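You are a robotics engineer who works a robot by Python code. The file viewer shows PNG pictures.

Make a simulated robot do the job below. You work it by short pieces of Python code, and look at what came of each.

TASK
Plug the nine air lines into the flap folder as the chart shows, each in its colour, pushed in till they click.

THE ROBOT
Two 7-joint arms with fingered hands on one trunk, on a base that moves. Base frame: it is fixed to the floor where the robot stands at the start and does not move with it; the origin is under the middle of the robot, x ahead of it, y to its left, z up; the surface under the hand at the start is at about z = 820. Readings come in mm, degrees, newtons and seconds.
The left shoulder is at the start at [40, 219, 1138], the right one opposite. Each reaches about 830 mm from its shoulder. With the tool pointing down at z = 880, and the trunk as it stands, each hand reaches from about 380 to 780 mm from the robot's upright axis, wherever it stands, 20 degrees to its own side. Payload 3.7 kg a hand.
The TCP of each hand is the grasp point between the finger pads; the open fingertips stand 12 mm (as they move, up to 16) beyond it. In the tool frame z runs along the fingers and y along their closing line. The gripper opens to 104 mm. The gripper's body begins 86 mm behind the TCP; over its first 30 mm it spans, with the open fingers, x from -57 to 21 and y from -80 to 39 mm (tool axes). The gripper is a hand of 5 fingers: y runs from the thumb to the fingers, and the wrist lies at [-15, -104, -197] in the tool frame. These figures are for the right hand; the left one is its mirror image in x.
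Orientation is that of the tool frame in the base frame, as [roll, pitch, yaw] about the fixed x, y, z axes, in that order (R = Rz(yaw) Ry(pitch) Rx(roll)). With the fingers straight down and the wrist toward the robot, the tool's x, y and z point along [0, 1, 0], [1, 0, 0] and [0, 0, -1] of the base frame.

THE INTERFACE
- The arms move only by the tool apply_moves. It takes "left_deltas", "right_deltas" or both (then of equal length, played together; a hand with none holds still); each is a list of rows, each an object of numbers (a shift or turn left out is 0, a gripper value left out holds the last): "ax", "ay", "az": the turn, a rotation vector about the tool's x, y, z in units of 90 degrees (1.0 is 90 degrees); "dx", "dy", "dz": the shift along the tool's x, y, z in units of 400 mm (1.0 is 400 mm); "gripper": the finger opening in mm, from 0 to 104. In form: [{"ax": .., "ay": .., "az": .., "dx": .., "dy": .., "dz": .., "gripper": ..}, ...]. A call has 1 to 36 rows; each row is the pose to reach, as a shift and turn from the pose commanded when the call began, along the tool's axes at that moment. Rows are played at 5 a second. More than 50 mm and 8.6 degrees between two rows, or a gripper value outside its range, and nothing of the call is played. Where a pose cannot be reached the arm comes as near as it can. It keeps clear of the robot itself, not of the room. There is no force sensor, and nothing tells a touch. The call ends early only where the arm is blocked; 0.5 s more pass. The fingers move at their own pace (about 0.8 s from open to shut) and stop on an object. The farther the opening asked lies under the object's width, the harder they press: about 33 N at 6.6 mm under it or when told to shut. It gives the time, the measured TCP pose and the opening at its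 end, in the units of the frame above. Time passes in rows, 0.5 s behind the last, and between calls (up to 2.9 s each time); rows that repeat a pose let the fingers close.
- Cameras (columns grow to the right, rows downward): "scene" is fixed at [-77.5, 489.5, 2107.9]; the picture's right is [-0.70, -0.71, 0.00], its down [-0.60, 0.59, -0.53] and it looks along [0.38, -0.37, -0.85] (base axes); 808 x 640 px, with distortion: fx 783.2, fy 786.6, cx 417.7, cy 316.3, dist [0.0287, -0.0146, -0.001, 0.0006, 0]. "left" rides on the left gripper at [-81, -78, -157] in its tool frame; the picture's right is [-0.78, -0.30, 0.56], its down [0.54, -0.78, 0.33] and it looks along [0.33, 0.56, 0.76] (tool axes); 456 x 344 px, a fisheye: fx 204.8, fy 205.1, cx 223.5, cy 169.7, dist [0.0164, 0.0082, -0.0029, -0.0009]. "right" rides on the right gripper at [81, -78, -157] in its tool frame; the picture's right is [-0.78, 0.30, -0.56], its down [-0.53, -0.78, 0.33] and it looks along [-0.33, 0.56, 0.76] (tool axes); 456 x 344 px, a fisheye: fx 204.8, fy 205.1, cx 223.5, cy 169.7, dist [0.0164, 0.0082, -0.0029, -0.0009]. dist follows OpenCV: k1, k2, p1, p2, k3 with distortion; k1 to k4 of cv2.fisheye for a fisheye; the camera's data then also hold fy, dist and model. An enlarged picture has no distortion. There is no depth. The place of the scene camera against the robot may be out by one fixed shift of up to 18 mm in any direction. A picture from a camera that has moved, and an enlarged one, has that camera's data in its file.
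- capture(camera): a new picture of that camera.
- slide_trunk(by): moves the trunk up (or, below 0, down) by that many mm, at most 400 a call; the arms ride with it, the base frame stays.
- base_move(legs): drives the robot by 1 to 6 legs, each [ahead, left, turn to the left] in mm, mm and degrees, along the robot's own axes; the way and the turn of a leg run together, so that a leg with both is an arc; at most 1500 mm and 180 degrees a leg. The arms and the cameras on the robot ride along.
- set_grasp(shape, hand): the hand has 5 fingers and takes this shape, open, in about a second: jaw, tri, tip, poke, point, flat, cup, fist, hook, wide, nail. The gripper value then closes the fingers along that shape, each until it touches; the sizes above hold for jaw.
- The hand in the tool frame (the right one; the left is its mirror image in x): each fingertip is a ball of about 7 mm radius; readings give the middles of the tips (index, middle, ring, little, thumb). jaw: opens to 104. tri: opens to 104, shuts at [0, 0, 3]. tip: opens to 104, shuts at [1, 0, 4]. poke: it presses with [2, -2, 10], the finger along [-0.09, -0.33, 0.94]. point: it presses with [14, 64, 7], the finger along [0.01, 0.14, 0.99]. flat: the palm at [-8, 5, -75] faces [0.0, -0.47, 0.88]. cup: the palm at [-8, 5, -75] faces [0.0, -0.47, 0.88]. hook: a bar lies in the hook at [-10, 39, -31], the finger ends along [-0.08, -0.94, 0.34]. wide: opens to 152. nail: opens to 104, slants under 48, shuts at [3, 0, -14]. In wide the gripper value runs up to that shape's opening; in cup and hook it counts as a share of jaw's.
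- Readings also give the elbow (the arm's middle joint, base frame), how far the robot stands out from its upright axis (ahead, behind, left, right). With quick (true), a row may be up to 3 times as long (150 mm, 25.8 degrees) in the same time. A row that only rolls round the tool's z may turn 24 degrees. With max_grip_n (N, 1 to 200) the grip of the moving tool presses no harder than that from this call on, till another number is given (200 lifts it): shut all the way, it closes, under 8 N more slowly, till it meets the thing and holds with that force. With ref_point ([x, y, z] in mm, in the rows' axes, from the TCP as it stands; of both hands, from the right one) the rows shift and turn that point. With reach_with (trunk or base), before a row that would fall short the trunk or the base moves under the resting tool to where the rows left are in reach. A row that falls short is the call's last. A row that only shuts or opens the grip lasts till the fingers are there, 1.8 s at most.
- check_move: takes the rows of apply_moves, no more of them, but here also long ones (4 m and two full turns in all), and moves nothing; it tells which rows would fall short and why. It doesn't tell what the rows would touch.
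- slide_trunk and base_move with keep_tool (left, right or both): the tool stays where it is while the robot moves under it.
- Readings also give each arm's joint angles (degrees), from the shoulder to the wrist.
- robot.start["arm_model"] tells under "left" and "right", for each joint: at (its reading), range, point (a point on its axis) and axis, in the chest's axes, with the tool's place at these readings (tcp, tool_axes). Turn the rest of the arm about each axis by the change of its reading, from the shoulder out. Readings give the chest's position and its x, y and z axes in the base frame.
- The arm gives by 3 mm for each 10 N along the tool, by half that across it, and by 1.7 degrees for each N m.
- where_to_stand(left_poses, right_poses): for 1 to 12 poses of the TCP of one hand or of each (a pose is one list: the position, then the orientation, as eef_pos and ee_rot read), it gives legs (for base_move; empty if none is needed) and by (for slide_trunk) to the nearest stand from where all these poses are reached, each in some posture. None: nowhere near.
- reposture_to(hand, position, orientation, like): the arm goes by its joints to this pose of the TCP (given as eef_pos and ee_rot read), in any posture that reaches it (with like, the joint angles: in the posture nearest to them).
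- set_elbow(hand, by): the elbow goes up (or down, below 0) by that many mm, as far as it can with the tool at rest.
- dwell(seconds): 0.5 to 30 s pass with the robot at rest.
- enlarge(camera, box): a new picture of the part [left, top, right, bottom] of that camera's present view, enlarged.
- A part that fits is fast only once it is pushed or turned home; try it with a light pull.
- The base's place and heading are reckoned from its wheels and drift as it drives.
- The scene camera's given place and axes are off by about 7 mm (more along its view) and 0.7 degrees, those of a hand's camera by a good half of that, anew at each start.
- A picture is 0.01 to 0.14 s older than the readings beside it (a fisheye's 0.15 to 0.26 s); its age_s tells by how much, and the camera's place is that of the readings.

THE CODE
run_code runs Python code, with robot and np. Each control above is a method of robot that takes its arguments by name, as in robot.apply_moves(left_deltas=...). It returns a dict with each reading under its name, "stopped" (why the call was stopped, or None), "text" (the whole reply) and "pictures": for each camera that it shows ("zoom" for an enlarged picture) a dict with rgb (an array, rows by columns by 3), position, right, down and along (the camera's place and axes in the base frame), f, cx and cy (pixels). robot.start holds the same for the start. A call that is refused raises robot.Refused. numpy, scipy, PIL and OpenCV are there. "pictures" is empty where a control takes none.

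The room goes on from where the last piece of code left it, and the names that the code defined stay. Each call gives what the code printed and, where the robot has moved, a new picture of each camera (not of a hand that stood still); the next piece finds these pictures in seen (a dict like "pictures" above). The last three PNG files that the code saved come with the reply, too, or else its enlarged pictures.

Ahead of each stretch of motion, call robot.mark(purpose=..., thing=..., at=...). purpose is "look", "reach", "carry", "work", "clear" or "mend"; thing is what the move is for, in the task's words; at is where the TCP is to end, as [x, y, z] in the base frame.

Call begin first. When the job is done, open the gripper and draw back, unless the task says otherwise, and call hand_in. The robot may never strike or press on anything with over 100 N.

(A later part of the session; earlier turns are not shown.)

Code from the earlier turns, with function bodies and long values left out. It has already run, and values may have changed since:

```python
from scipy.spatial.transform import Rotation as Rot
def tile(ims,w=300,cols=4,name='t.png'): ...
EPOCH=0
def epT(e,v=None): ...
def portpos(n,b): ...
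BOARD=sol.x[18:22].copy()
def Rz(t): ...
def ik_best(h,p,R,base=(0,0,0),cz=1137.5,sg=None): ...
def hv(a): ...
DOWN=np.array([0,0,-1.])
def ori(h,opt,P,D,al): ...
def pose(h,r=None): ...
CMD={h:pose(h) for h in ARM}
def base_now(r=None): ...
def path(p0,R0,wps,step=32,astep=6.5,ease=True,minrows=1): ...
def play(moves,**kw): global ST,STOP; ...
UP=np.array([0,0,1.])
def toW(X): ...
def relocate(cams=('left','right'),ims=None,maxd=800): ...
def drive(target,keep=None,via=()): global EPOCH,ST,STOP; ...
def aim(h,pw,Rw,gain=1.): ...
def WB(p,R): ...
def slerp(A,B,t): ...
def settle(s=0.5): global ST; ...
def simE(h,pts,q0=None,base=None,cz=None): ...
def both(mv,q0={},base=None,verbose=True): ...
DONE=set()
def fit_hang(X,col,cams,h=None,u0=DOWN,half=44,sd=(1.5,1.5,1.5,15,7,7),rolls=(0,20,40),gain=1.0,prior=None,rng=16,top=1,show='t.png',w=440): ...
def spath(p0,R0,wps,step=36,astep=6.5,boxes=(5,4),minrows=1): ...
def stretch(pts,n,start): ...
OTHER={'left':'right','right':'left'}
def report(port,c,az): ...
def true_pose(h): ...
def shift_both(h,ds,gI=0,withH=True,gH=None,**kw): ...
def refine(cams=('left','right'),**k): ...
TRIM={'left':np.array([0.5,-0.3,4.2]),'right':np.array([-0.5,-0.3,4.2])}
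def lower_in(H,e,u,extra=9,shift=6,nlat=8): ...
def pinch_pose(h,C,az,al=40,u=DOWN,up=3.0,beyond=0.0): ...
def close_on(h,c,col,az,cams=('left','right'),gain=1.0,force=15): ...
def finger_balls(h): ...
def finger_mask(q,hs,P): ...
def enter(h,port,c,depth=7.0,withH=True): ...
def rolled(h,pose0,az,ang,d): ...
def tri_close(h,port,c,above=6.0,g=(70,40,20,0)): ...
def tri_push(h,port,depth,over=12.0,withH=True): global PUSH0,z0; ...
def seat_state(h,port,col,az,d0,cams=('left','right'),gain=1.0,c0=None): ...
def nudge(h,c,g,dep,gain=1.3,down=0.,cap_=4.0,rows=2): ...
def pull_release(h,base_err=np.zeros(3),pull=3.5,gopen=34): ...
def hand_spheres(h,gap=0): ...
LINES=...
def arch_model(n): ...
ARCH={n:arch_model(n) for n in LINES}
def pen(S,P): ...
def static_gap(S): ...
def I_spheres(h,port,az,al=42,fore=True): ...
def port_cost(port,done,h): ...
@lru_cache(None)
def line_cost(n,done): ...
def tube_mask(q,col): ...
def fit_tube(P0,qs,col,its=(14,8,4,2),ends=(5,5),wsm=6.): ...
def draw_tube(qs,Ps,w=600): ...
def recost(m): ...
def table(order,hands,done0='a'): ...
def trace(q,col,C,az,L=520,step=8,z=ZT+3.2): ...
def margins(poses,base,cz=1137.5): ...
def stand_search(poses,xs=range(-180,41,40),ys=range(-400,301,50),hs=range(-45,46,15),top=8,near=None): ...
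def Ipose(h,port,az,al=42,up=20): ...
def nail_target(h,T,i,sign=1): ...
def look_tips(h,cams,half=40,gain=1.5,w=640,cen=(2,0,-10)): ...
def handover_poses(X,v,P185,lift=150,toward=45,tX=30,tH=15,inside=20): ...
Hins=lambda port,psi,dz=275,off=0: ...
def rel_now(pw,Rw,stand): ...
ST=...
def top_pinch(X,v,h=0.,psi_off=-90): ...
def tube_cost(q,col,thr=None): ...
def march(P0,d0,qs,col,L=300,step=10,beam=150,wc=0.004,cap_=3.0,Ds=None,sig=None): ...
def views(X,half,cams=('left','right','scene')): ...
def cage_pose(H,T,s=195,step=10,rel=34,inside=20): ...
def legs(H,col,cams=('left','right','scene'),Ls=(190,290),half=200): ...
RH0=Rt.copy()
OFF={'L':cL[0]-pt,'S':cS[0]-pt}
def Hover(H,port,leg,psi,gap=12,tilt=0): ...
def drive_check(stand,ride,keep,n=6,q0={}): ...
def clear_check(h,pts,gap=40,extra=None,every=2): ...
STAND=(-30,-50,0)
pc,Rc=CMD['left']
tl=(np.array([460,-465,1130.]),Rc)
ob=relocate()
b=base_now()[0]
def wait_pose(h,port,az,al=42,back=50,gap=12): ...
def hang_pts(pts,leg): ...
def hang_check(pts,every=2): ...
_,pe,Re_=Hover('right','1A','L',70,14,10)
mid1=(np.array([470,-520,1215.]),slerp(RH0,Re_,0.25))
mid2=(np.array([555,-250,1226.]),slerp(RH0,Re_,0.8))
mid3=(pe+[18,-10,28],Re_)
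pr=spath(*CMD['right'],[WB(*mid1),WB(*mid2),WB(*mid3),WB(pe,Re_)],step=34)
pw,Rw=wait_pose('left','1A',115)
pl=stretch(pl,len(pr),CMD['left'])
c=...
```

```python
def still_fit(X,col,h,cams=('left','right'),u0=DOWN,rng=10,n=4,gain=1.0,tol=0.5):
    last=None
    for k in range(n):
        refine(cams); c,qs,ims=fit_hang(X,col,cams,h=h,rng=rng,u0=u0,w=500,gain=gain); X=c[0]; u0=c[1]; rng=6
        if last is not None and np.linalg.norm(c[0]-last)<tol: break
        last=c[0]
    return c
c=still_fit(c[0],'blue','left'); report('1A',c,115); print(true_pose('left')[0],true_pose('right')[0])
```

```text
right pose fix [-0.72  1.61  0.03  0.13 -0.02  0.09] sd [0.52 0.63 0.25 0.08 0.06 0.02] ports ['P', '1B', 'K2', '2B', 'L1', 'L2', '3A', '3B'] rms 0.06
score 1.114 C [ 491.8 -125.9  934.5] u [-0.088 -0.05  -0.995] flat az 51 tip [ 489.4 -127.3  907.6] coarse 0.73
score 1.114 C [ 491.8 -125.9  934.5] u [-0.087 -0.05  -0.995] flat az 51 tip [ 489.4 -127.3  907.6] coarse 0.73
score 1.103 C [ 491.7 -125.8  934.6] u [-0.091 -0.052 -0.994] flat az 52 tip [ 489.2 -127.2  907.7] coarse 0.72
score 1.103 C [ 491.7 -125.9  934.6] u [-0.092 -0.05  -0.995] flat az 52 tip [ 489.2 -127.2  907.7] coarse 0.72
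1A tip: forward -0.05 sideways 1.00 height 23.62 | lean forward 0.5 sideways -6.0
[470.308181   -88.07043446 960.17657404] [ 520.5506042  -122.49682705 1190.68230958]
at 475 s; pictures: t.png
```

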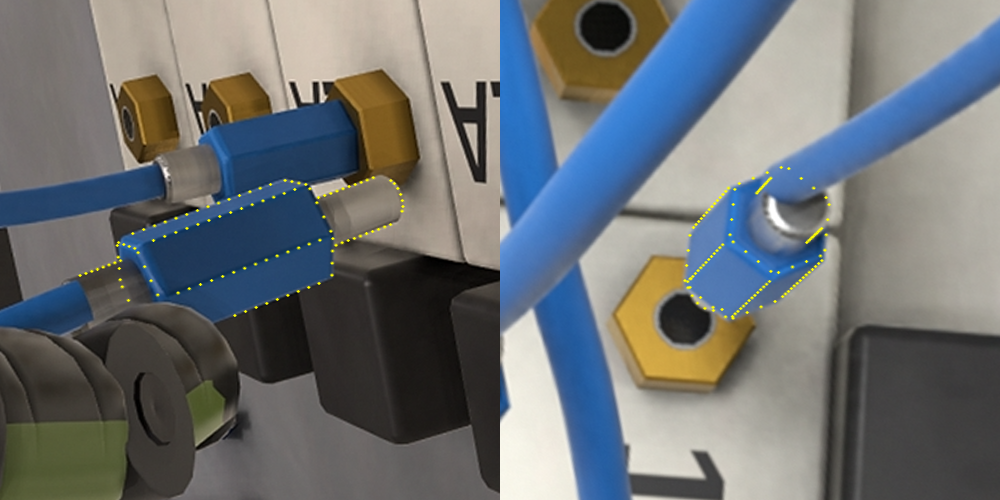

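```python
def tri_pose3(h,c,az,al=40,behind=2.5,up=4.0):
    u=c[1]; D=-hv(az); D=D-(D@u)*u; D/=np.linalg.norm(D); R=ori(h,'A',u,D,al)
    return c[0]-up*u-behind*D-R@TRIM[h],R
def intri(h,c):
    pt,Rt=true_pose(h); sx=1 if h=='right' else -1; Cl=Rt.T@(c[0]-pt); ul=Rt.T@c[1]
    d=Cl-TRIM[h]; n=np.cross(ul,[0,1,0])*sx; n/=np.linalg.norm(n); s=np.cross(n,ul)*sx; F=np.array(ST[h+'_fingertips'])[[0,1,4]]-Cl
    print('axis ahead of the grip %.1f, sideways %.1f, grip above centre %.1f, alpha %.1f beta %.1f'%(d@n,d[1]-(d@ul)*ul[1],d@ul,np.degrees(np.arctan2(ul[2],sx*ul[0])),np.degrees(np.arcsin(ul[1]))),'| tips (up,fwd,side)',np.c_[-F@ul,F@n,F@s].round(1).tolist())
    return Cl,ul
robot.mark(purpose='reach',thing='blue plug for 1A',at=c[0].tolist())
ST=robot.set_grasp(shape='tri',hand='left')
AZ=112
t=aim('left',*tri_pose3('left',c,AZ)); pts=path(*CMD['left'],[t],step=14); n=len(pts)
pts=[CMD['left']]*2+pts; play({'left':(pts,[70,50]+list(np.linspace(40,30,n)))}); settle(0.5)
c=still_fit(c[0],'blue','left',u0=c[1],rng=0,n=2); intri('left',c)
```

```text
t 479.4 stopped None
left [ 494.4 -114.1  941.1] err [ 1.5  4.  -1.5] [ 0.1 -0.2 -0.1] gap 30.0 tips [-9.2, 20.1, 2.0] [-0.2, -17.7, 2.0] q [67, 10, -54, 59, 115, -84, -133] elbow [306.2, 221.5, 1018.9] cz 1130.9
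left pose fix [-0.34  1.36 -0.26  0.03  0.03 -0.02] sd [0.16 0.14 0.24 0.06 0.05 0.04] ports ['AIR', 'P', '1A', '1B', '2B', 'L1'] rms 0.02
right pose fix [-0.44  1.9  -0.02  0.1   0.01  0.08] sd [0.44 0.57 0.24 0.07 0.05 0.02] ports ['AIR', '1B', 'K2', 'L1', 'L2', '3A', '3B', 'M1'] rms 0.07
score 1.148 C [ 491.8 -128.3  934.5] u [-0.087 -0.047 -0.995] flat az 53 tip [ 489.5 -129.6  907.6] coarse 0.00
score 1.147 C [ 491.8 -128.3  934.5] u [-0.088 -0.048 -0.995] flat az 54 tip [ 489.5 -129.6  907.6] coarse 0.00
score 1.127 C [ 491.9 -128.3  934.5] u [-0.087 -0.05  -0.995] flat az 56 tip [ 489.6 -129.6  907.7] coarse 0.70
score 1.125 C [ 491.9 -128.3  934.5] u [-0.087 -0.051 -0.995] flat az 56 tip [ 489.6 -129.7  907.6] coarse 0.70
axis ahead of the grip 5.9, sideways 1.5, grip above centre 5.9, alpha 40.2 beta -0.2 | tips (up,fwd,side) [[-1.9, -12.4, 21.1], [11.5, -0.5, 20.2], [5.9, -6.7, -23.9]]
at 480 s; pictures: scene, left, t.png
```

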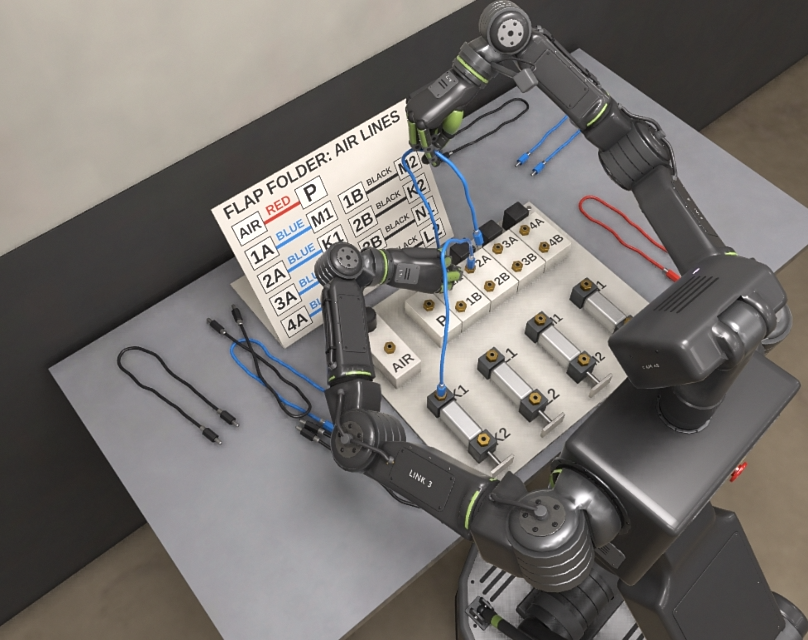

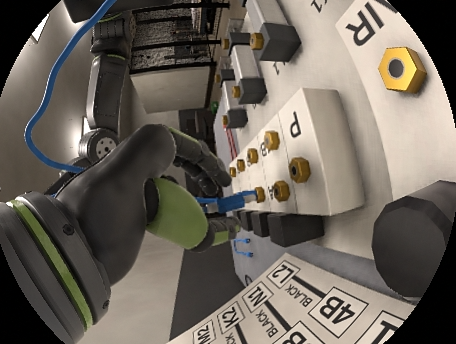

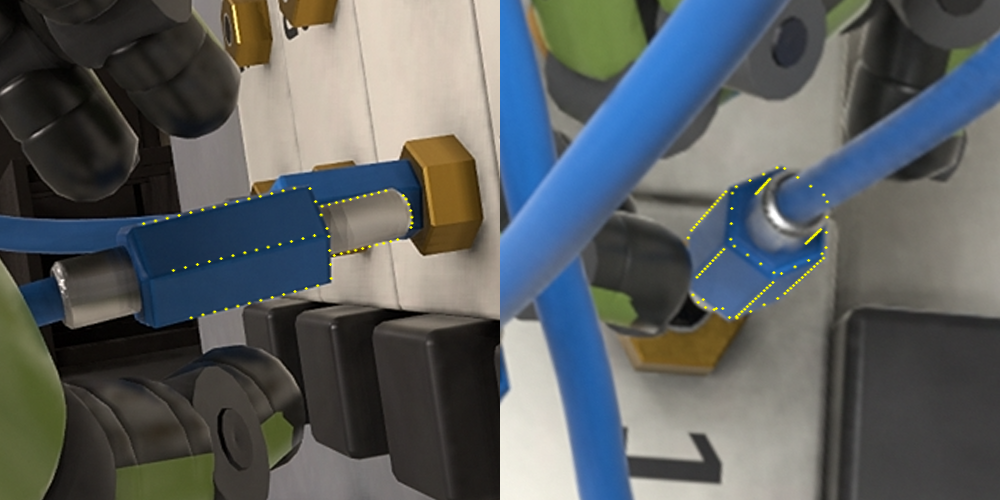

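```python
def close3(h,c,az,al=40,behind=2.8,up=4.0,force=15):
    pw,Rw=tri_pose3(h,c,az,al,behind,up); pt,Rt=true_pose(h); Re,_=epT(EPOCH); pc,Rc=CMD[h]; d=(pw+Rw@TRIM[h])-(pt+Rt@TRIM[h]); t=(pc+Re.T@d,Rc); print('last shift',d.round(1))
    play({h:([t,t,t],[None,20,0])},max_grip_n=force); settle(0.5)
close3('left',c,AZ)
c=still_fit(c[0],'blue','left',u0=c[1],rng=0,n=1); intri('left',c); report('1A',c,AZ); print(ST['left_finger_gap'])
```

```text
last shift [-0.4 -3.5 -1.7]
t 481.6 stopped None
left [ 494.3 -118.7  938.8] err [ 1.8  2.9 -2.1] [ 0.1 -0.2  0. ] gap 5.7 tips [-9.7, 5.5, 4.0] [-0.3, -11.6, 2.9] q [67, 10, -54, 59, 115, -84, -133] elbow [307.3, 218.2, 1016.9] cz 1130.9
left pose fix [ 0.03  0.41 -0.88  0.04 -0.01  0.01] sd [0.16 0.14 0.24 0.06 0.05 0.04] ports ['AIR', 'P', '1A', '1B', '2B', 'L1'] rms 0.02
score 1.134 C [ 492.2 -132.5  934.8] u [-0.072 -0.217 -0.974] flat az 4 tip [ 490.2 -138.4  908.6] coarse 0.00
score 1.133 C [ 492.2 -132.5  934.8] u [-0.073 -0.217 -0.973] flat az 4 tip [ 490.2 -138.4  908.6] coarse 0.00
axis ahead of the grip 5.6, sideways 1.1, grip above centre 4.6, alpha 49.4 beta 2.7 | tips (up,fwd,side) [[-0.6, -13.1, 2.6], [9.9, 1.1, 11.9], [5.7, -8.6, -11.0]]
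1A tip: forward 10.62 sideways -2.20 height 24.45 | lean forward 10.0 sideways -8.5
6.5
at 482 s; pictures: scene, left, t.png
```

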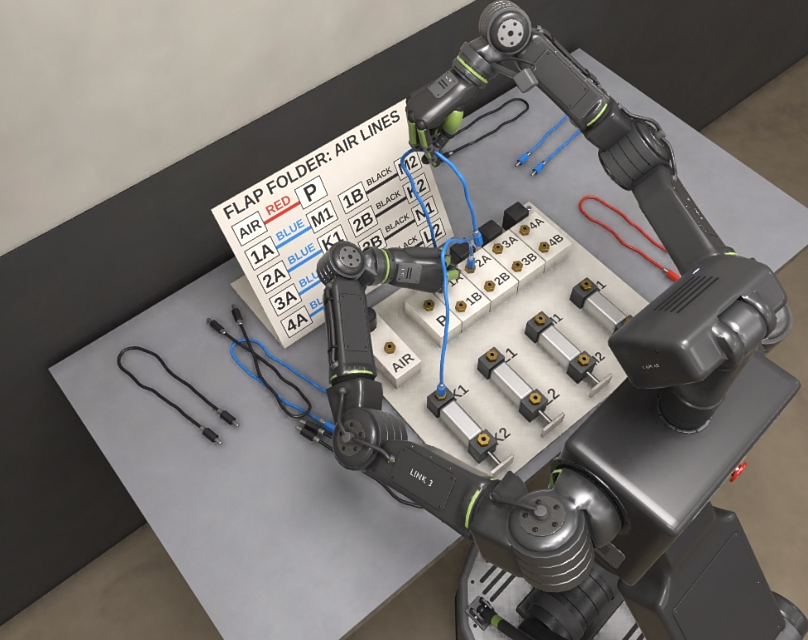

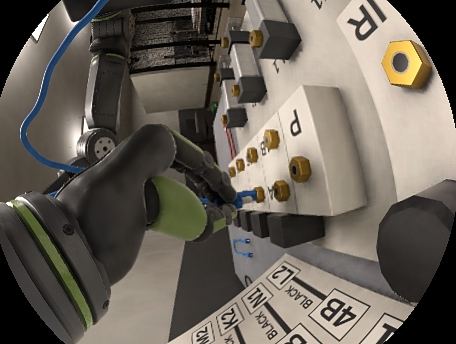

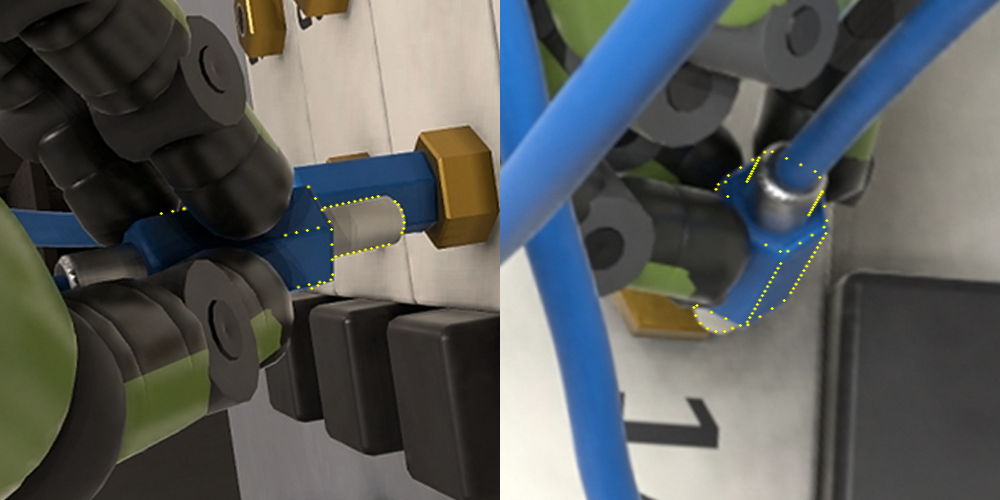

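```python
def align3(h,port,c,gap,withH=True,gain=1.0,step=8,astep=4):
    pt,Rt=true_pose(h); K=portpos(port,BOARD); Re,_=epT(EPOCH)
    rv=np.cross(c[1],DOWN); Q=Rot.from_rotvec(rv/np.linalg.norm(rv)*np.arcsin(np.linalg.norm(rv))*gain).as_matrix()
    Cn=K+UP*(27+gap); t=aim(h,Cn+Q@(pt-c[0]),Q@Rt); pts=path(*CMD[h],[t],step=step,astep=astep,minrows=2); mv={h:(pts,None)}
    if withH:
        H=OTHER[h]; d=(Cn+23*UP)-(c[0]-23*c[1]); mv[H]=(stretch([(CMD[H][0]+Re.T@d,CMD[H][1])],len(pts),CMD[H]),None)
    return mv,(Cn,DOWN)
mv,(Cn,un)=align3('left','1A',c,4.0); both({h:v[0] for h,v in mv.items()})
robot.mark(purpose='carry',thing='blue plug over port 1A',at=mv['left'][0][-1][0].tolist())
play(mv); settle(0.5)
c=still_fit(Cn,'blue','left',rng=0,n=1); intri('left',c); report('1A',c,AZ); print(ST['left_finger_gap'])
```

```text
left 5 rows; min margin 30 end 31 jump 4 q [70, 9, -60, 61, 107, -84, -126] elbow [ 312.  213. 1034.]
right 5 rows; min margin 22 end 23 jump 1 q [94, 25, -49, 63, 103, -92, -22] elbow [ 310. -373. 1165.]
  arms gap 95 at row 4 spheres [23, 0] end 95
t 483.6 stopped None
left [ 488.9 -116.4  921.7] err [ 0.8  1.9 -1.3] [-0.2 -0.1  0. ] gap 5.8 tips [-8.5, 3.7, 3.1] [-0.7, -9.8, 2.1] q [71, 10, -62, 63, 109, -83, -126] elbow [313.9, 221.5, 1034.4] cz 1127.8
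right [ 518.8 -119.7 1173.1] err [ 0.2  0.6 -0.9] [ 0.2  0.  -0.3] gap 0.2 tips [3.6, -7.0, -0.7] [-5.0, 5.2, -3.2] q [94, 25, -49, 64, 104, -91, -22] elbow [310.7, -373.8, 1165.8] cz 1127.8
left pose fix [-0.62  1.63 -0.29 -0.02 -0.01 -0.04] sd [0.22 0.25 0.25 0.06 0.05 0.05] ports ['P', '1A', '1B', '2B', 'L1', 'M1'] rms 0.04
right pose fix [-1.39  2.82 -1.78  0.03  0.01  0.08] sd [0.61 0.59 0.26 0.07 0.08 0.02] ports ['1B', 'K2', '2B', 'L1', 'L2', '3A', '3B', 'M1'] rms 0.07
score 0.985 C [ 487.  -129.   915.3] u [-0.023 -0.056 -0.998] flat az 8 tip [ 486.4 -130.5  888.3] coarse 0.00
score 0.985 C [ 487.1 -128.9  915.3] u [-0.026 -0.056 -0.998] flat az 8 tip [ 486.4 -130.4  888.3] coarse 0.00
axis ahead of the grip 5.8, sideways 1.0, grip above centre 4.6, alpha 51.7 beta 4.7 | tips (up,fwd,side) [[-0.0, -12.9, 3.2], [9.1, 1.1, 12.1], [6.2, -8.0, -10.4]]
1A tip: forward 1.84 sideways -2.79 height 4.20 | lean forward 2.5 sideways -2.4
5.8
at 484 s; pictures: scene, right, left, t.png
```

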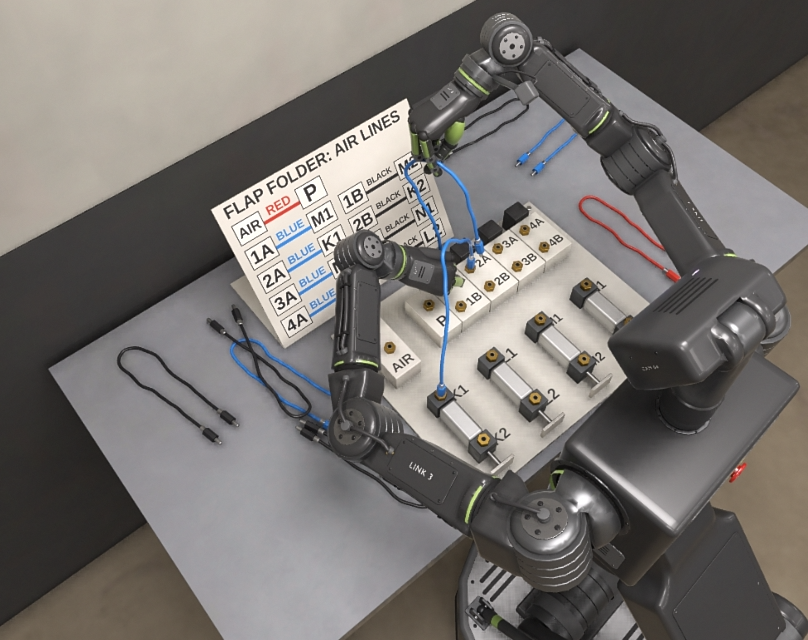

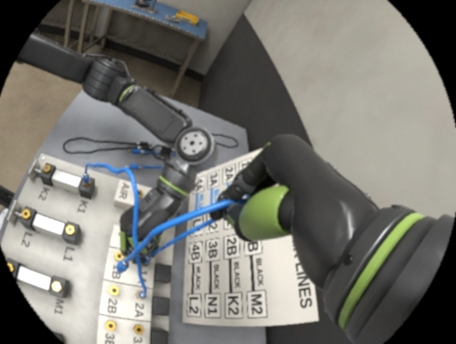

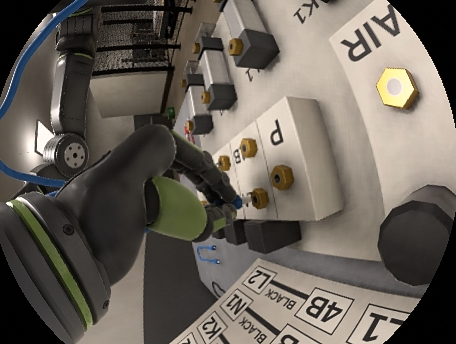

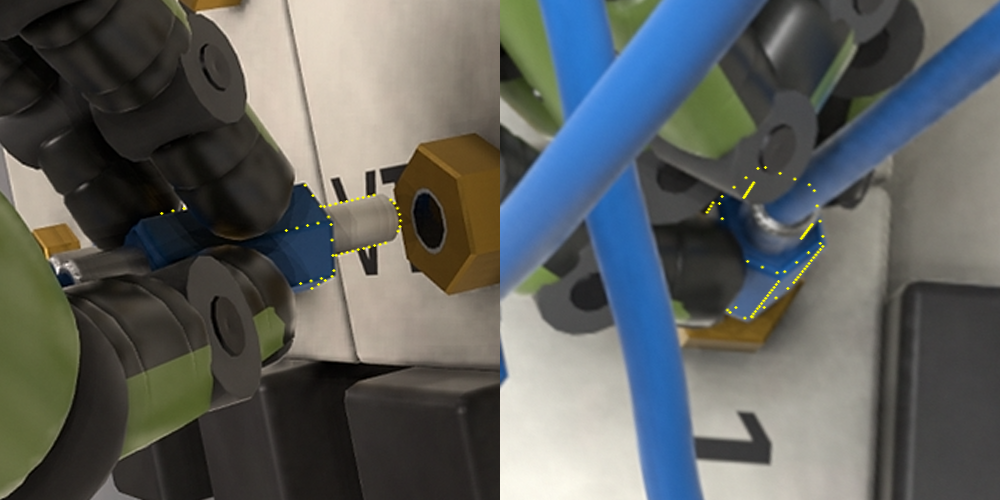

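```python
mv,(Cn,un)=align3('left','1A',c,2.0); play(mv); settle(0.5)
c=still_fit(Cn,'blue','left',rng=0,n=1); intri('left',c); report('1A',c,AZ); print(ST['left_finger_gap'])
```

```text
t 485.1 stopped None
left [ 490.6 -115.3  919.7] err [ 1.4  2.1 -1.5] [-0.1 -0.2 -0.1] gap 6.1 tips [-8.8, 3.7, 3.7] [-0.7, -9.8, 2.1] q [72, 9, -63, 63, 107, -83, -124] elbow [314.6, 216.4, 1042.1] cz 1127.8
right [ 520.  -119.3 1173. ] err [0.6 1.  1.1] [ 0.2  0.  -0.2] gap 0.2 tips [3.6, -7.0, -0.7] [-5.0, 5.2, -3.2] q [94, 25, -49, 64, 104, -91, -22] elbow [310.5, -375.6, 1165.5] cz 1127.8
left pose fix [-0.62  0.6  -0.52  0.05 -0.01  0.03] sd [0.24 0.3  0.3  0.07 0.07 0.05] ports ['P', '1B', 'L1', 'M1'] rms 0.04
right pose fix [-1.45  3.05 -1.41  0.01  0.01 -0.02] sd [0.6  0.6  0.26 0.08 0.08 0.02] ports ['1B', 'K2', '2B', 'L1', 'L2', '3A', '3B', 'M1'] rms 0.07
score 1.067 C [ 488.9 -128.   914.1] u [ 0.002  0.006 -1.   ] flat az 15 tip [ 489.  -127.8  887.1] coarse 0.00
score 1.045 C [ 488.9 -128.   914.1] u [ 0.003  0.005 -1.   ] flat az 15 tip [ 489.  -127.8  887.1] coarse 0.00
axis ahead of the grip 6.1, sideways 1.4, grip above centre 4.0, alpha 51.5 beta 4.7 | tips (up,fwd,side) [[-0.7, -13.3, 2.4], [8.6, 0.8, 11.7], [6.4, -8.5, -9.1]]
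1A tip: forward 0.36 sideways 0.60 height 2.98 | lean forward -0.3 sideways 0.2
6.1
at 486 s; pictures: scene, t.png
```

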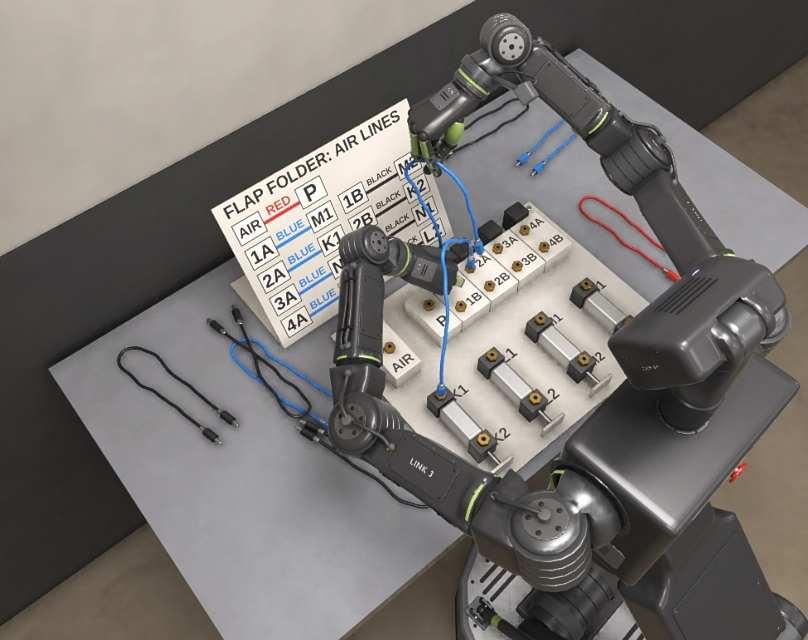

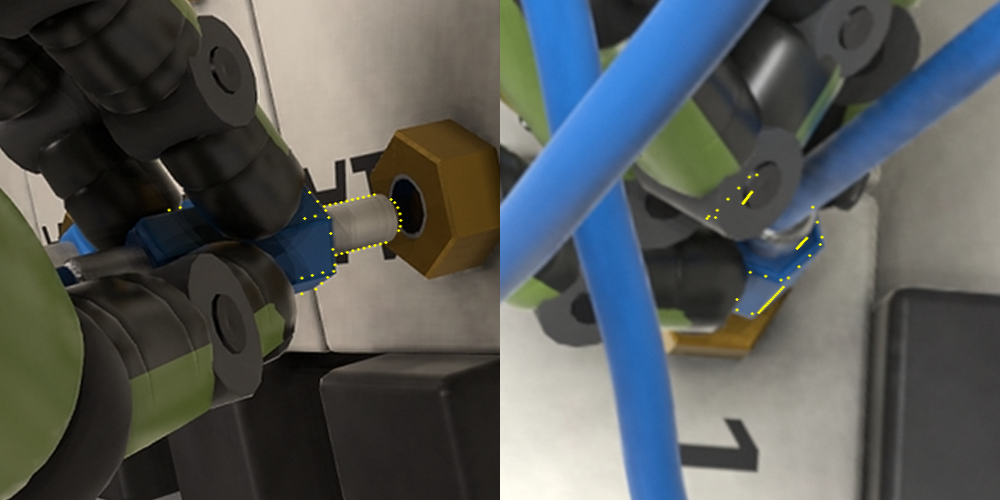

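```python
def enter3(h,port,c,depth=7.5,withH=True):
    e=c[0]+27*c[1]-portpos(port,BOARD); lat=-np.r_[e[:2],0]; up=31*np.r_[c[1][:2],0]
    ds=[lat,lat-UP*max(e[2]-1.0,0)]+[lat+up*f-UP*(e[2]+z) for z,f in((1.5,0),(4.5,0.4),(depth,1))]
    robot.mark(purpose='work',thing='plug into '+port,at=(CMD[h][0]+ds[-1]).tolist())
    return shift_both(h,ds,None,withH)
BE=pose('left')[0]-CMD['left'][0]
enter3('left','1A',c); settle(0.5)
c,dep,g,ims=seat_state('left','1A','blue',AZ,7); intri('left',c); tile(ims,500,2); print('lag',(pose('left')[0]-CMD['left'][0]-BE).round(1))
```

```text
t 487.2 stopped None
left [ 488.4 -114.7  912.7] err [-0.2  2.4  1.9] [-0.2 -0.1 -0.2] gap 5.5 tips [-7.6, 2.8, 2.9] [-0.6, -9.6, 1.9] q [71, 10, -63, 63, 106, -83, -126] elbow [312.2, 217.2, 1038.7] cz 1133.8
right [ 517.2 -119.5 1161.6] err [-1.5  0.5  0.2] [ 0.2  0.  -0.2] gap 0.2 tips [3.6, -7.0, -0.7] [-5.0, 5.2, -3.2] q [92, 26, -50, 66, 104, -90, -22] elbow [305.3, -382.6, 1158.1] cz 1133.8
left pose fix [-0.9   1.2  -0.64  0.01  0.19  0.09] sd [0.32 0.34 0.38 0.07 0.1  0.06] ports ['P', '1B', 'L1', 'M1'] rms 0.45
right pose fix [-1.29  3.11 -0.16  0.01 -0.02  0.04] sd [0.58 0.58 0.25 0.08 0.08 0.02] ports ['1B', 'K2', '2B', 'L1', 'L2', '3A', '3B', 'M1'] rms 0.08
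1A depth 6.4 lean fwd 0.1 side -0.3 flat az 15 score 0.76 | grip fwd -6.1 side 2.2 up 24.2 | t 487.8 [[-7.5, 4.0, 2.1], [6.9, 11.6, 2.3], [-0.9, -9.5, 2.7]]
axis ahead of the grip 6.1, sideways 1.9, grip above centre 3.6, alpha 51.8 beta 5.3 | tips (up,fwd,side) [[-0.1, -13.7, 2.1], [8.0, -2.2, 10.5], [4.8, -8.1, -11.0]]
lag [0.3 1.  1.9]
at 490 s; pictures: scene, right, left, t.png
```

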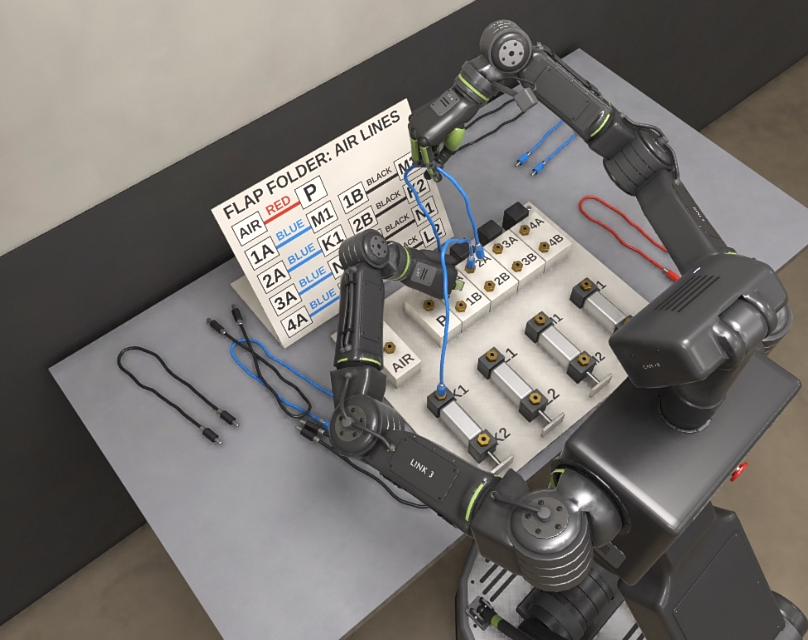

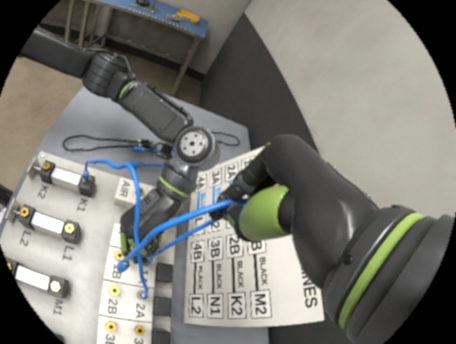

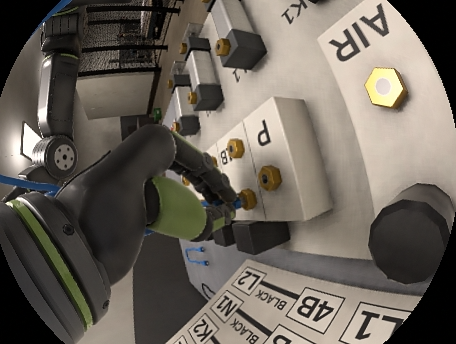

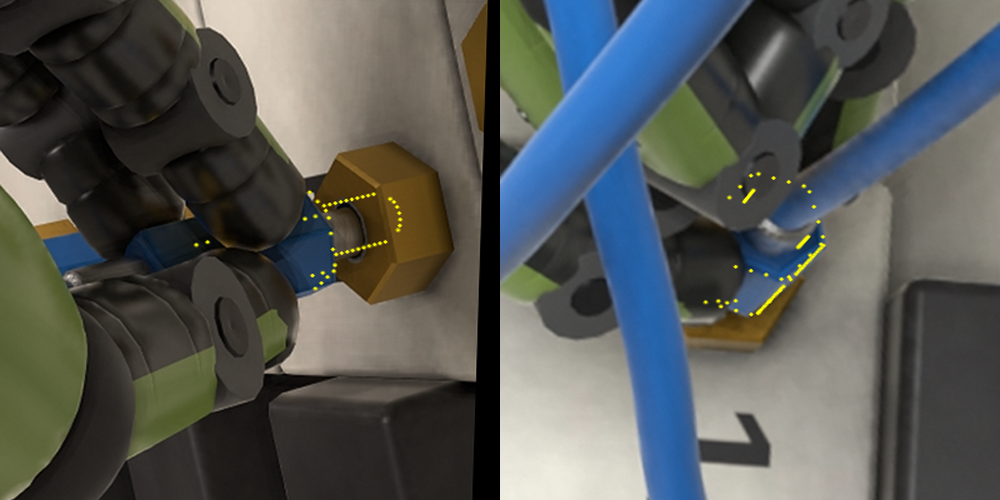

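```python
def regrip(h,port,c,az,al=40,behind=2.5,up=5.0):
    cv=(c[0],DOWN); t=aim(h,*tri_pose3(h,cv,az,al,behind,up)); pc,Rc=CMD[h]
    pts=[(pc,Rc)]+path(pc,Rc,[t],step=6,astep=7,ease=False)+[t]
    robot.mark(purpose='work',thing='firm grip on the plug in '+port,at=t[0].tolist())
    play({h:(pts+[t],[24]*len(pts)+[0])},max_grip_n=200); settle(0.5)
regrip('left','1A',c,AZ)
BE=pose('left')[0]-CMD['left'][0]
c,dep,g,ims=seat_state('left','1A','blue',AZ,7); intri('left',c); tile(ims,500,2); print(BE)
```

```text
t 492.4 stopped None
left [ 491.1 -116.9  912.1] err [2.9 3.7 0.6] [-0.1  0.  -0.1] gap 5.4 tips [-8.1, 4.9, 3.0] [-0.8, -11.9, 3.0] q [65, 12, -57, 63, 111, -80, -135] elbow [300.0, 231.8, 1008.9] cz 1133.3
left pose fix [-0.49  1.37 -0.66  0.1   0.04 -0.07] sd [0.16 0.16 0.28 0.08 0.06 0.04] ports ['AIR', 'P', '1B', 'L1'] rms 0.03
right pose fix [-0.9   3.04 -0.26  0.02 -0.03  0.04] sd [0.56 0.58 0.25 0.08 0.07 0.02] ports ['1B', 'K2', '2B', 'L1', 'L2', '3A', '3B', 'M1'] rms 0.09
1A depth 6.7 lean fwd -1.8 side -4.7 flat az 12 score 1.02 | grip fwd -4.0 side 1.0 up 25.1 | t 493.0 [[-9.0, 4.7, 3.2], [7.7, 8.8, 5.6], [-1.8, -11.8, 3.3]]
axis ahead of the grip 5.1, sideways -1.2, grip above centre 4.6, alpha 38.3 beta 4.6 | tips (up,fwd,side) [[-2.6, -11.7, 5.6], [8.7, 0.5, 10.7], [4.3, -7.2, -10.4]]
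[2.65945609 3.9838311  0.98232237]
at 493 s; pictures: scene, left, t.png
```

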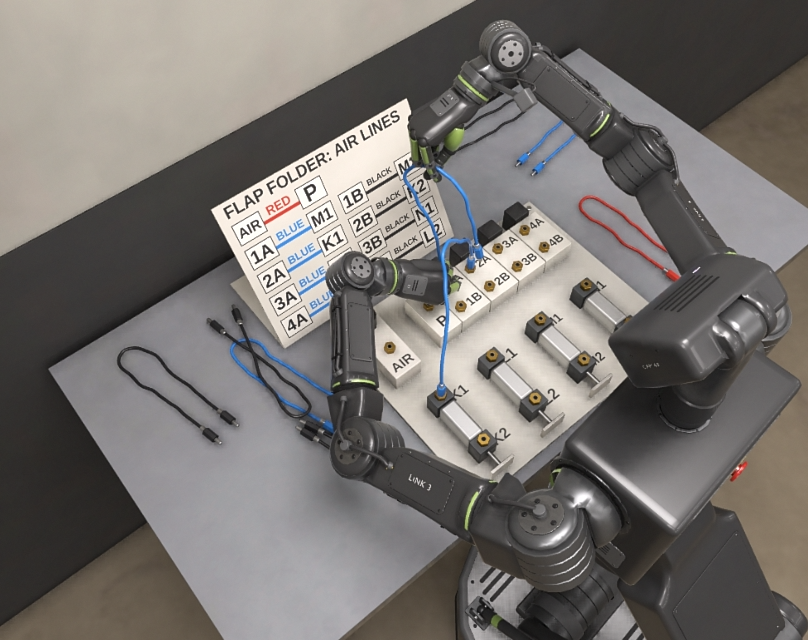

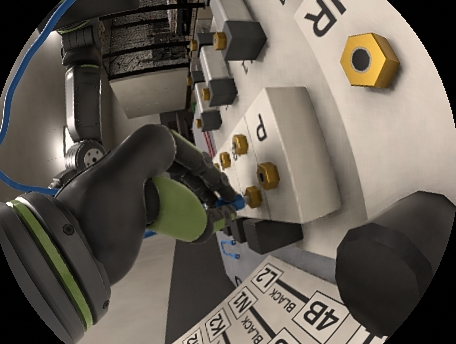

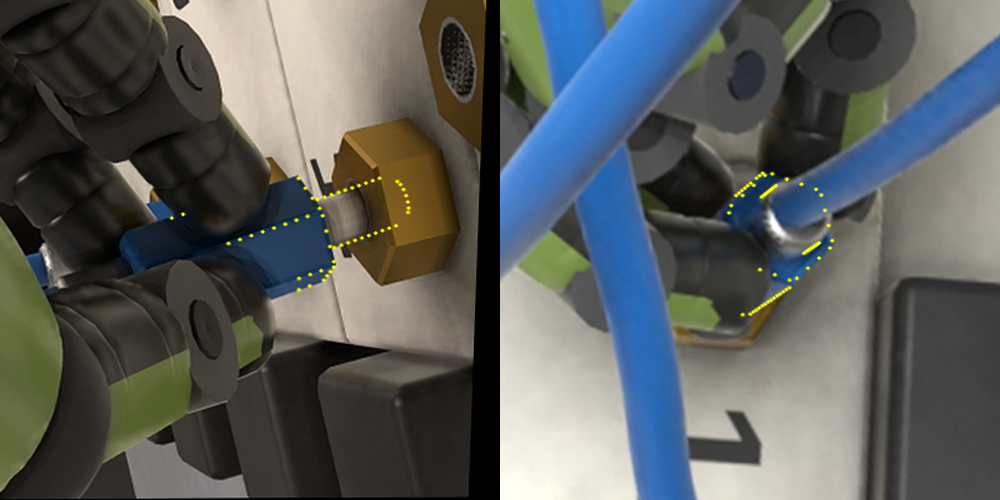

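```python
def press_step(h,port,col,az,c,dep,g,down,fwd=0.,gain=1.3,lg=1.0,rows=None,show=True):
    rows=rows or max(2,int(np.ceil(abs(down)/3))+1); pts=nudge(h,c,g,dep,gain,down,rows=rows); Re,_=epT(EPOCH)
    pts=[(p+Re.T@(-hv(az))*fwd*(i+1)/len(pts),R) for i,(p,R) in enumerate(pts)]
    robot.mark(purpose='work',thing='press the plug home in '+port,at=pts[-1][0].tolist())
    play({h:(pts,None)}); c,dep,g,ims=seat_state(h,port,col,az,min(dep+max(down,0)*0.4,13.5),gain=lg)
    if show: tile(ims,500,2)
    print('lag',(pose(h)[0]-CMD[h][0]-BE).round(1)); return c,dep,g
c,dep,g=press_step('left','1A','blue',AZ,c,dep,g,2.0,gain=1.4); intri('left',c)
```

```text
nudge [-3.6 -0.   0. ] down 2.0
t 493.9 stopped None
left [ 487.2 -114.8  909.2] err [ 2.5  5.8 -0.3] [ 0.1 -0.   0. ] gap 2.5 tips [-7.0, 4.0, 2.9] [0.2, -9.3, 1.7] q [64, 12, -57, 65, 111, -80, -134] elbow [299.6, 235.2, 1005.9] cz 1134.4
left pose fix [-0.66  0.87 -0.4  -0.19 -0.    0.07] sd [0.18 0.19 0.33 0.1  0.06 0.05] ports ['AIR', 'P', '1B', 'L1'] rms 0.16
right pose fix [-1.89  2.94 -0.76 -0.02  0.02  0.05] sd [0.62 0.6  0.25 0.08 0.08 0.02] ports ['1B', 'K2', 'L1', 'L2', '3A', '3B', 'M1'] rms 0.08
1A depth 7.4 lean fwd 3.3 side 3.5 flat az 23 score 1.01 | grip fwd -5.4 side -1.2 up 24.7 | t 493.9 [[-7.0, 4.0, 2.9], [10.1, 10.9, 5.8], [0.2, -9.3, 1.7]]
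lag [-0.1  1.9 -1.3]
axis ahead of the grip 3.8, sideways 0.3, grip above centre 5.4, alpha 43.6 beta -3.5 | tips (up,fwd,side) [[1.1, -9.9, 4.2], [11.9, 4.0, 10.5], [6.4, -5.8, -9.4]]
at 495 s; pictures: scene, t.png
```

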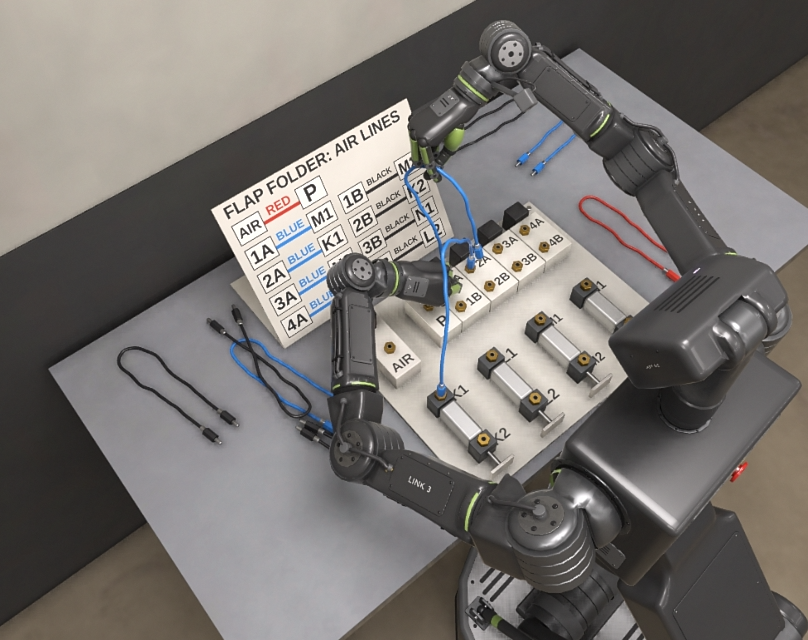

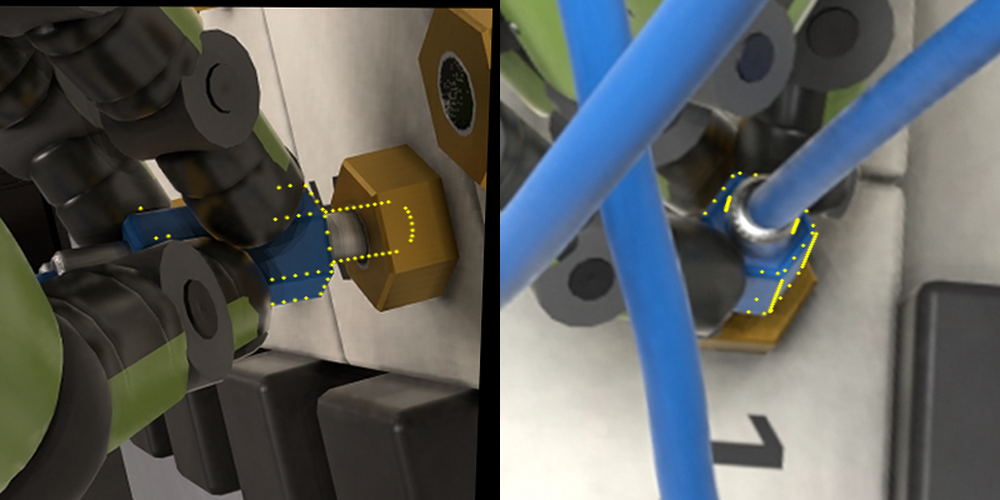

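```python
c,dep,g=press_step('left','1A','blue',AZ,c,dep,g,3.0,gain=0.85,fwd=1.0); intri('left',c)
```

```text
nudge [ 1.9 -0.8  0. ] down 3.0
t 495.4 stopped None
left [ 487.3 -115.7  907.6] err [0.3 6.6 1.1] [-0.1 -0.2 -0.1] gap 0.2 tips [-7.4, 0.2, 2.1] [0.6, -7.4, 0.9] q [64, 12, -57, 64, 111, -80, -135] elbow [299.6, 232.3, 1006.9] cz 1134.8
left pose fix [-0.56 -0.13  0.53  0.05  0.03 -0.07] sd [0.15 0.14 0.24 0.06 0.06 0.04] ports ['AIR', 'P', '1B', '2B', 'L1'] rms 0.03
right pose fix [-1.24  2.62 -0.18  0.05 -0.   -0.01] sd [0.59 0.63 0.26 0.08 0.08 0.02] ports ['1B', 'K2', 'L1', 'L2', '3A', '3B'] rms 0.08
1A depth 7.6 lean fwd -6.3 side -2.0 flat az 41 score 1.09 | grip fwd -5.8 side -1.3 up 23.0 | t 495.4 [[-7.4, 0.2, 2.1], [8.7, 8.1, 3.4], [0.6, -7.4, 0.9]]
lag [-2.3  2.6  0.1]
axis ahead of the grip 8.5, sideways -2.1, grip above centre 2.7, alpha 33.6 beta 2.0 | tips (up,fwd,side) [[-2.7, -14.6, 2.4], [9.7, -4.6, 10.7], [4.9, -11.2, -4.9]]
at 496 s; pictures: scene, t.png
```

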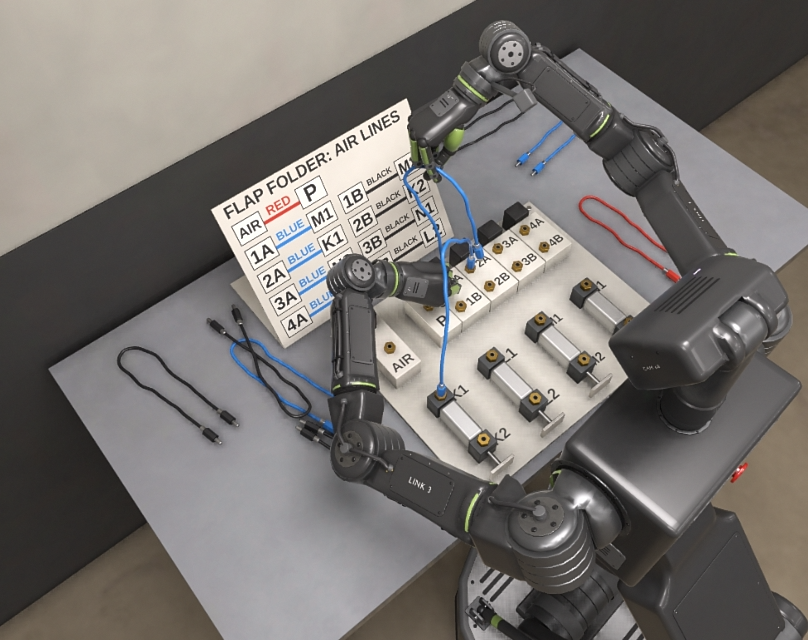

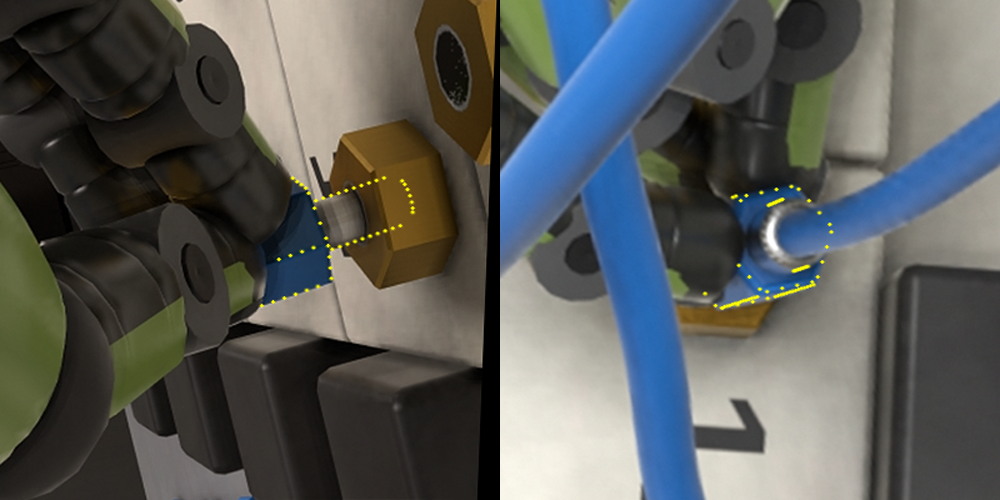

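```python
pc,Rc=CMD['left']; t=(pc+UP*3.5-hv(AZ)*1.5,Rc)
robot.mark(purpose='mend',thing='grip on the plug in 1A',at=t[0].tolist())
play({'left':([(pc+UP*1.5,Rc),t,t],[26,26,26])}); settle(0.5)
c,dep,g,ims=seat_state('left','1A','blue',AZ,7.5); intri('left',c); tile(ims,500,2); print(pose('left')[0]-CMD['left'][0])
```

```text
t 497.4 stopped None
left [ 489.2 -119.9  908.5] err [ 1.7  3.8 -1.5] [-0.1  0.  -0.1] gap 25.4 tips [-9.1, 20.0, 4.2] [0.5, -20.5, 3.5] q [64, 11, -57, 63, 111, -80, -135] elbow [301.0, 228.0, 1007.9] cz 1133.3
left pose fix [0.06 0.52 0.31 0.01 0.01 0.03] sd [0.16 0.15 0.26 0.08 0.06 0.04] ports ['AIR', 'P', '1B', 'L1'] rms 0.02
right pose fix [-1.39  3.17 -0.75  0.1  -0.    0.01] sd [0.63 0.65 0.29 0.08 0.08 0.02] ports ['K2', '2B', 'L1', 'L2', '3A', '3B'] rms 0.08
1A depth 7.3 lean fwd -3.0 side -0.5 flat az 46 score 0.97 | grip fwd -1.1 side -0.7 up 23.0 | t 498.0 [[-9.1, 20.0, 4.2], [8.9, 20.7, 4.1], [0.5, -20.5, 3.5]]
axis ahead of the grip 2.5, sideways -0.9, grip above centre 3.2, alpha 36.9 beta 0.3 | tips (up,fwd,side) [[-4.6, -8.3, 21.1], [9.8, 2.4, 21.9], [3.7, -3.1, -19.3]]
[ 1.65942786  3.91503129 -1.51767763]
at 498 s; pictures: scene, left, t.png
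```

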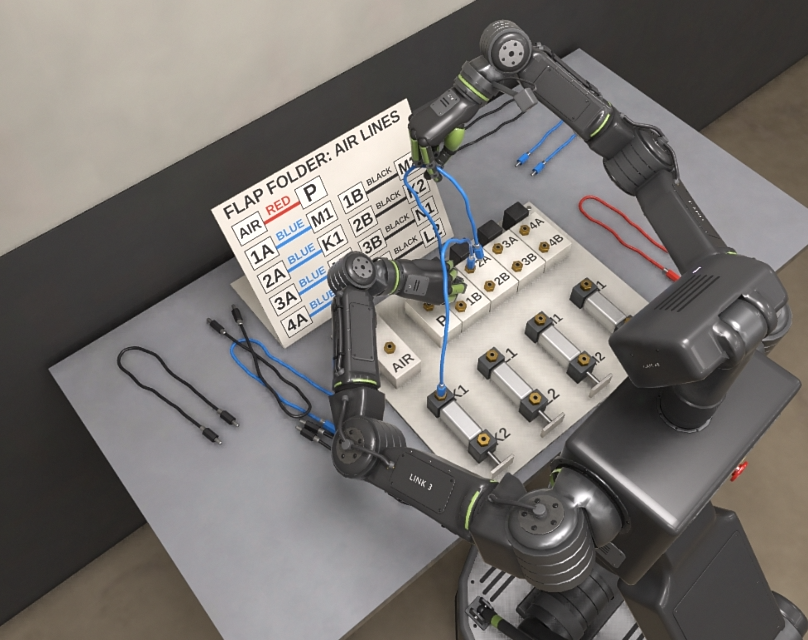

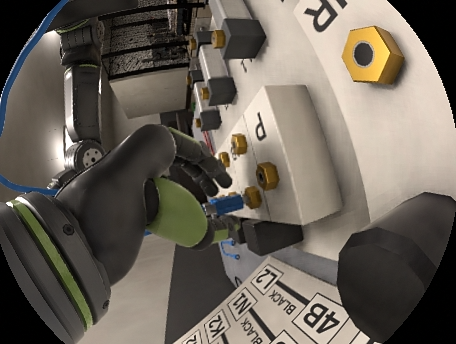

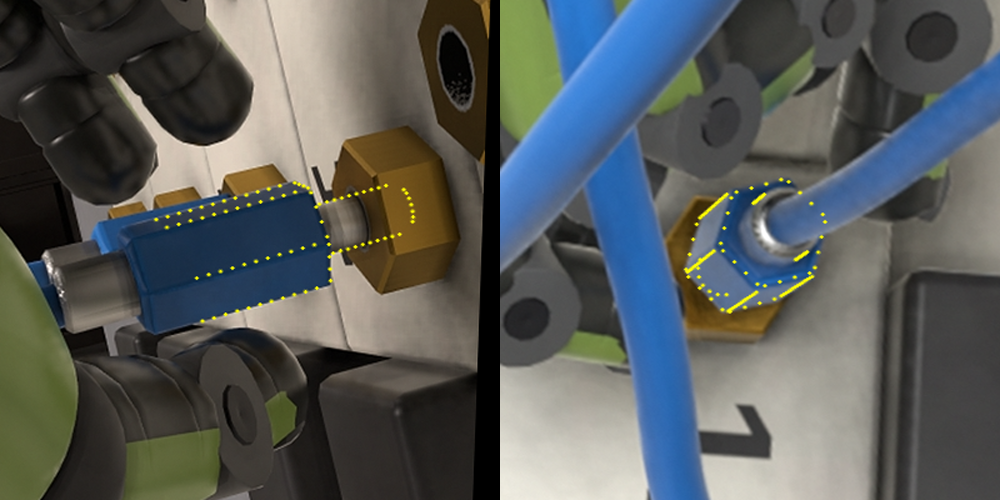

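```python
BE=pose('left')[0]-CMD['left'][0]; pc,Rc=CMD['left']; t=(pc+UP*1.0+np.cross(UP,-hv(AZ))*0.3,Rc)
play({'left':([t,t],[20,0])},max_grip_n=200); settle(0.5)
c,dep,g,ims=seat_state('left','1A','blue',AZ,7.5); intri('left',c); tile(ims,500,2); print(pose('left')[0]-CMD['left'][0]-BE)
```

```text
t 499.3 stopped None
left [ 489.5 -120.8  909.1] err [ 1.7  2.8 -1.9] [-0.1  0.  -0.2] gap 7.5 tips [-9.9, 7.1, 5.0] [0.0, -18.9, 3.1] q [64, 11, -57, 63, 111, -80, -135] elbow [301.1, 228.9, 1007.3] cz 1132.9
left pose fix [-0.24  0.88  0.06 -0.03  0.01 -0.03] sd [0.15 0.14 0.24 0.06 0.06 0.04] ports ['AIR', 'P', '1B', '2B', 'L1'] rms 0.04
right pose fix [-1.42  2.92 -0.87  0.15  0.04 -0.03] sd [0.64 0.68 0.29 0.09 0.08 0.02] ports ['K2', '2B', 'L1', 'L2', '3A', '3B'] rms 0.06
1A depth 7.2 lean fwd 1.6 side -2.2 flat az 56 score 1.09 | grip fwd -2.2 side -0.8 up 23.8 | t 499.9 [[-10.3, 4.7, 4.1], [9.1, 8.3, 4.1], [-0.1, -13.1, 2.2]]
axis ahead of the grip 1.4, sideways -1.8, grip above centre 4.0, alpha 41.8 beta 2.0 | tips (up,fwd,side) [[-4.1, -8.7, 6.6], [10.2, 4.2, 10.6], [5.4, -3.3, -10.9]]
[ 0.72184484  1.68761802 -1.8       ]
at 500 s; pictures: scene, left, t.png
```

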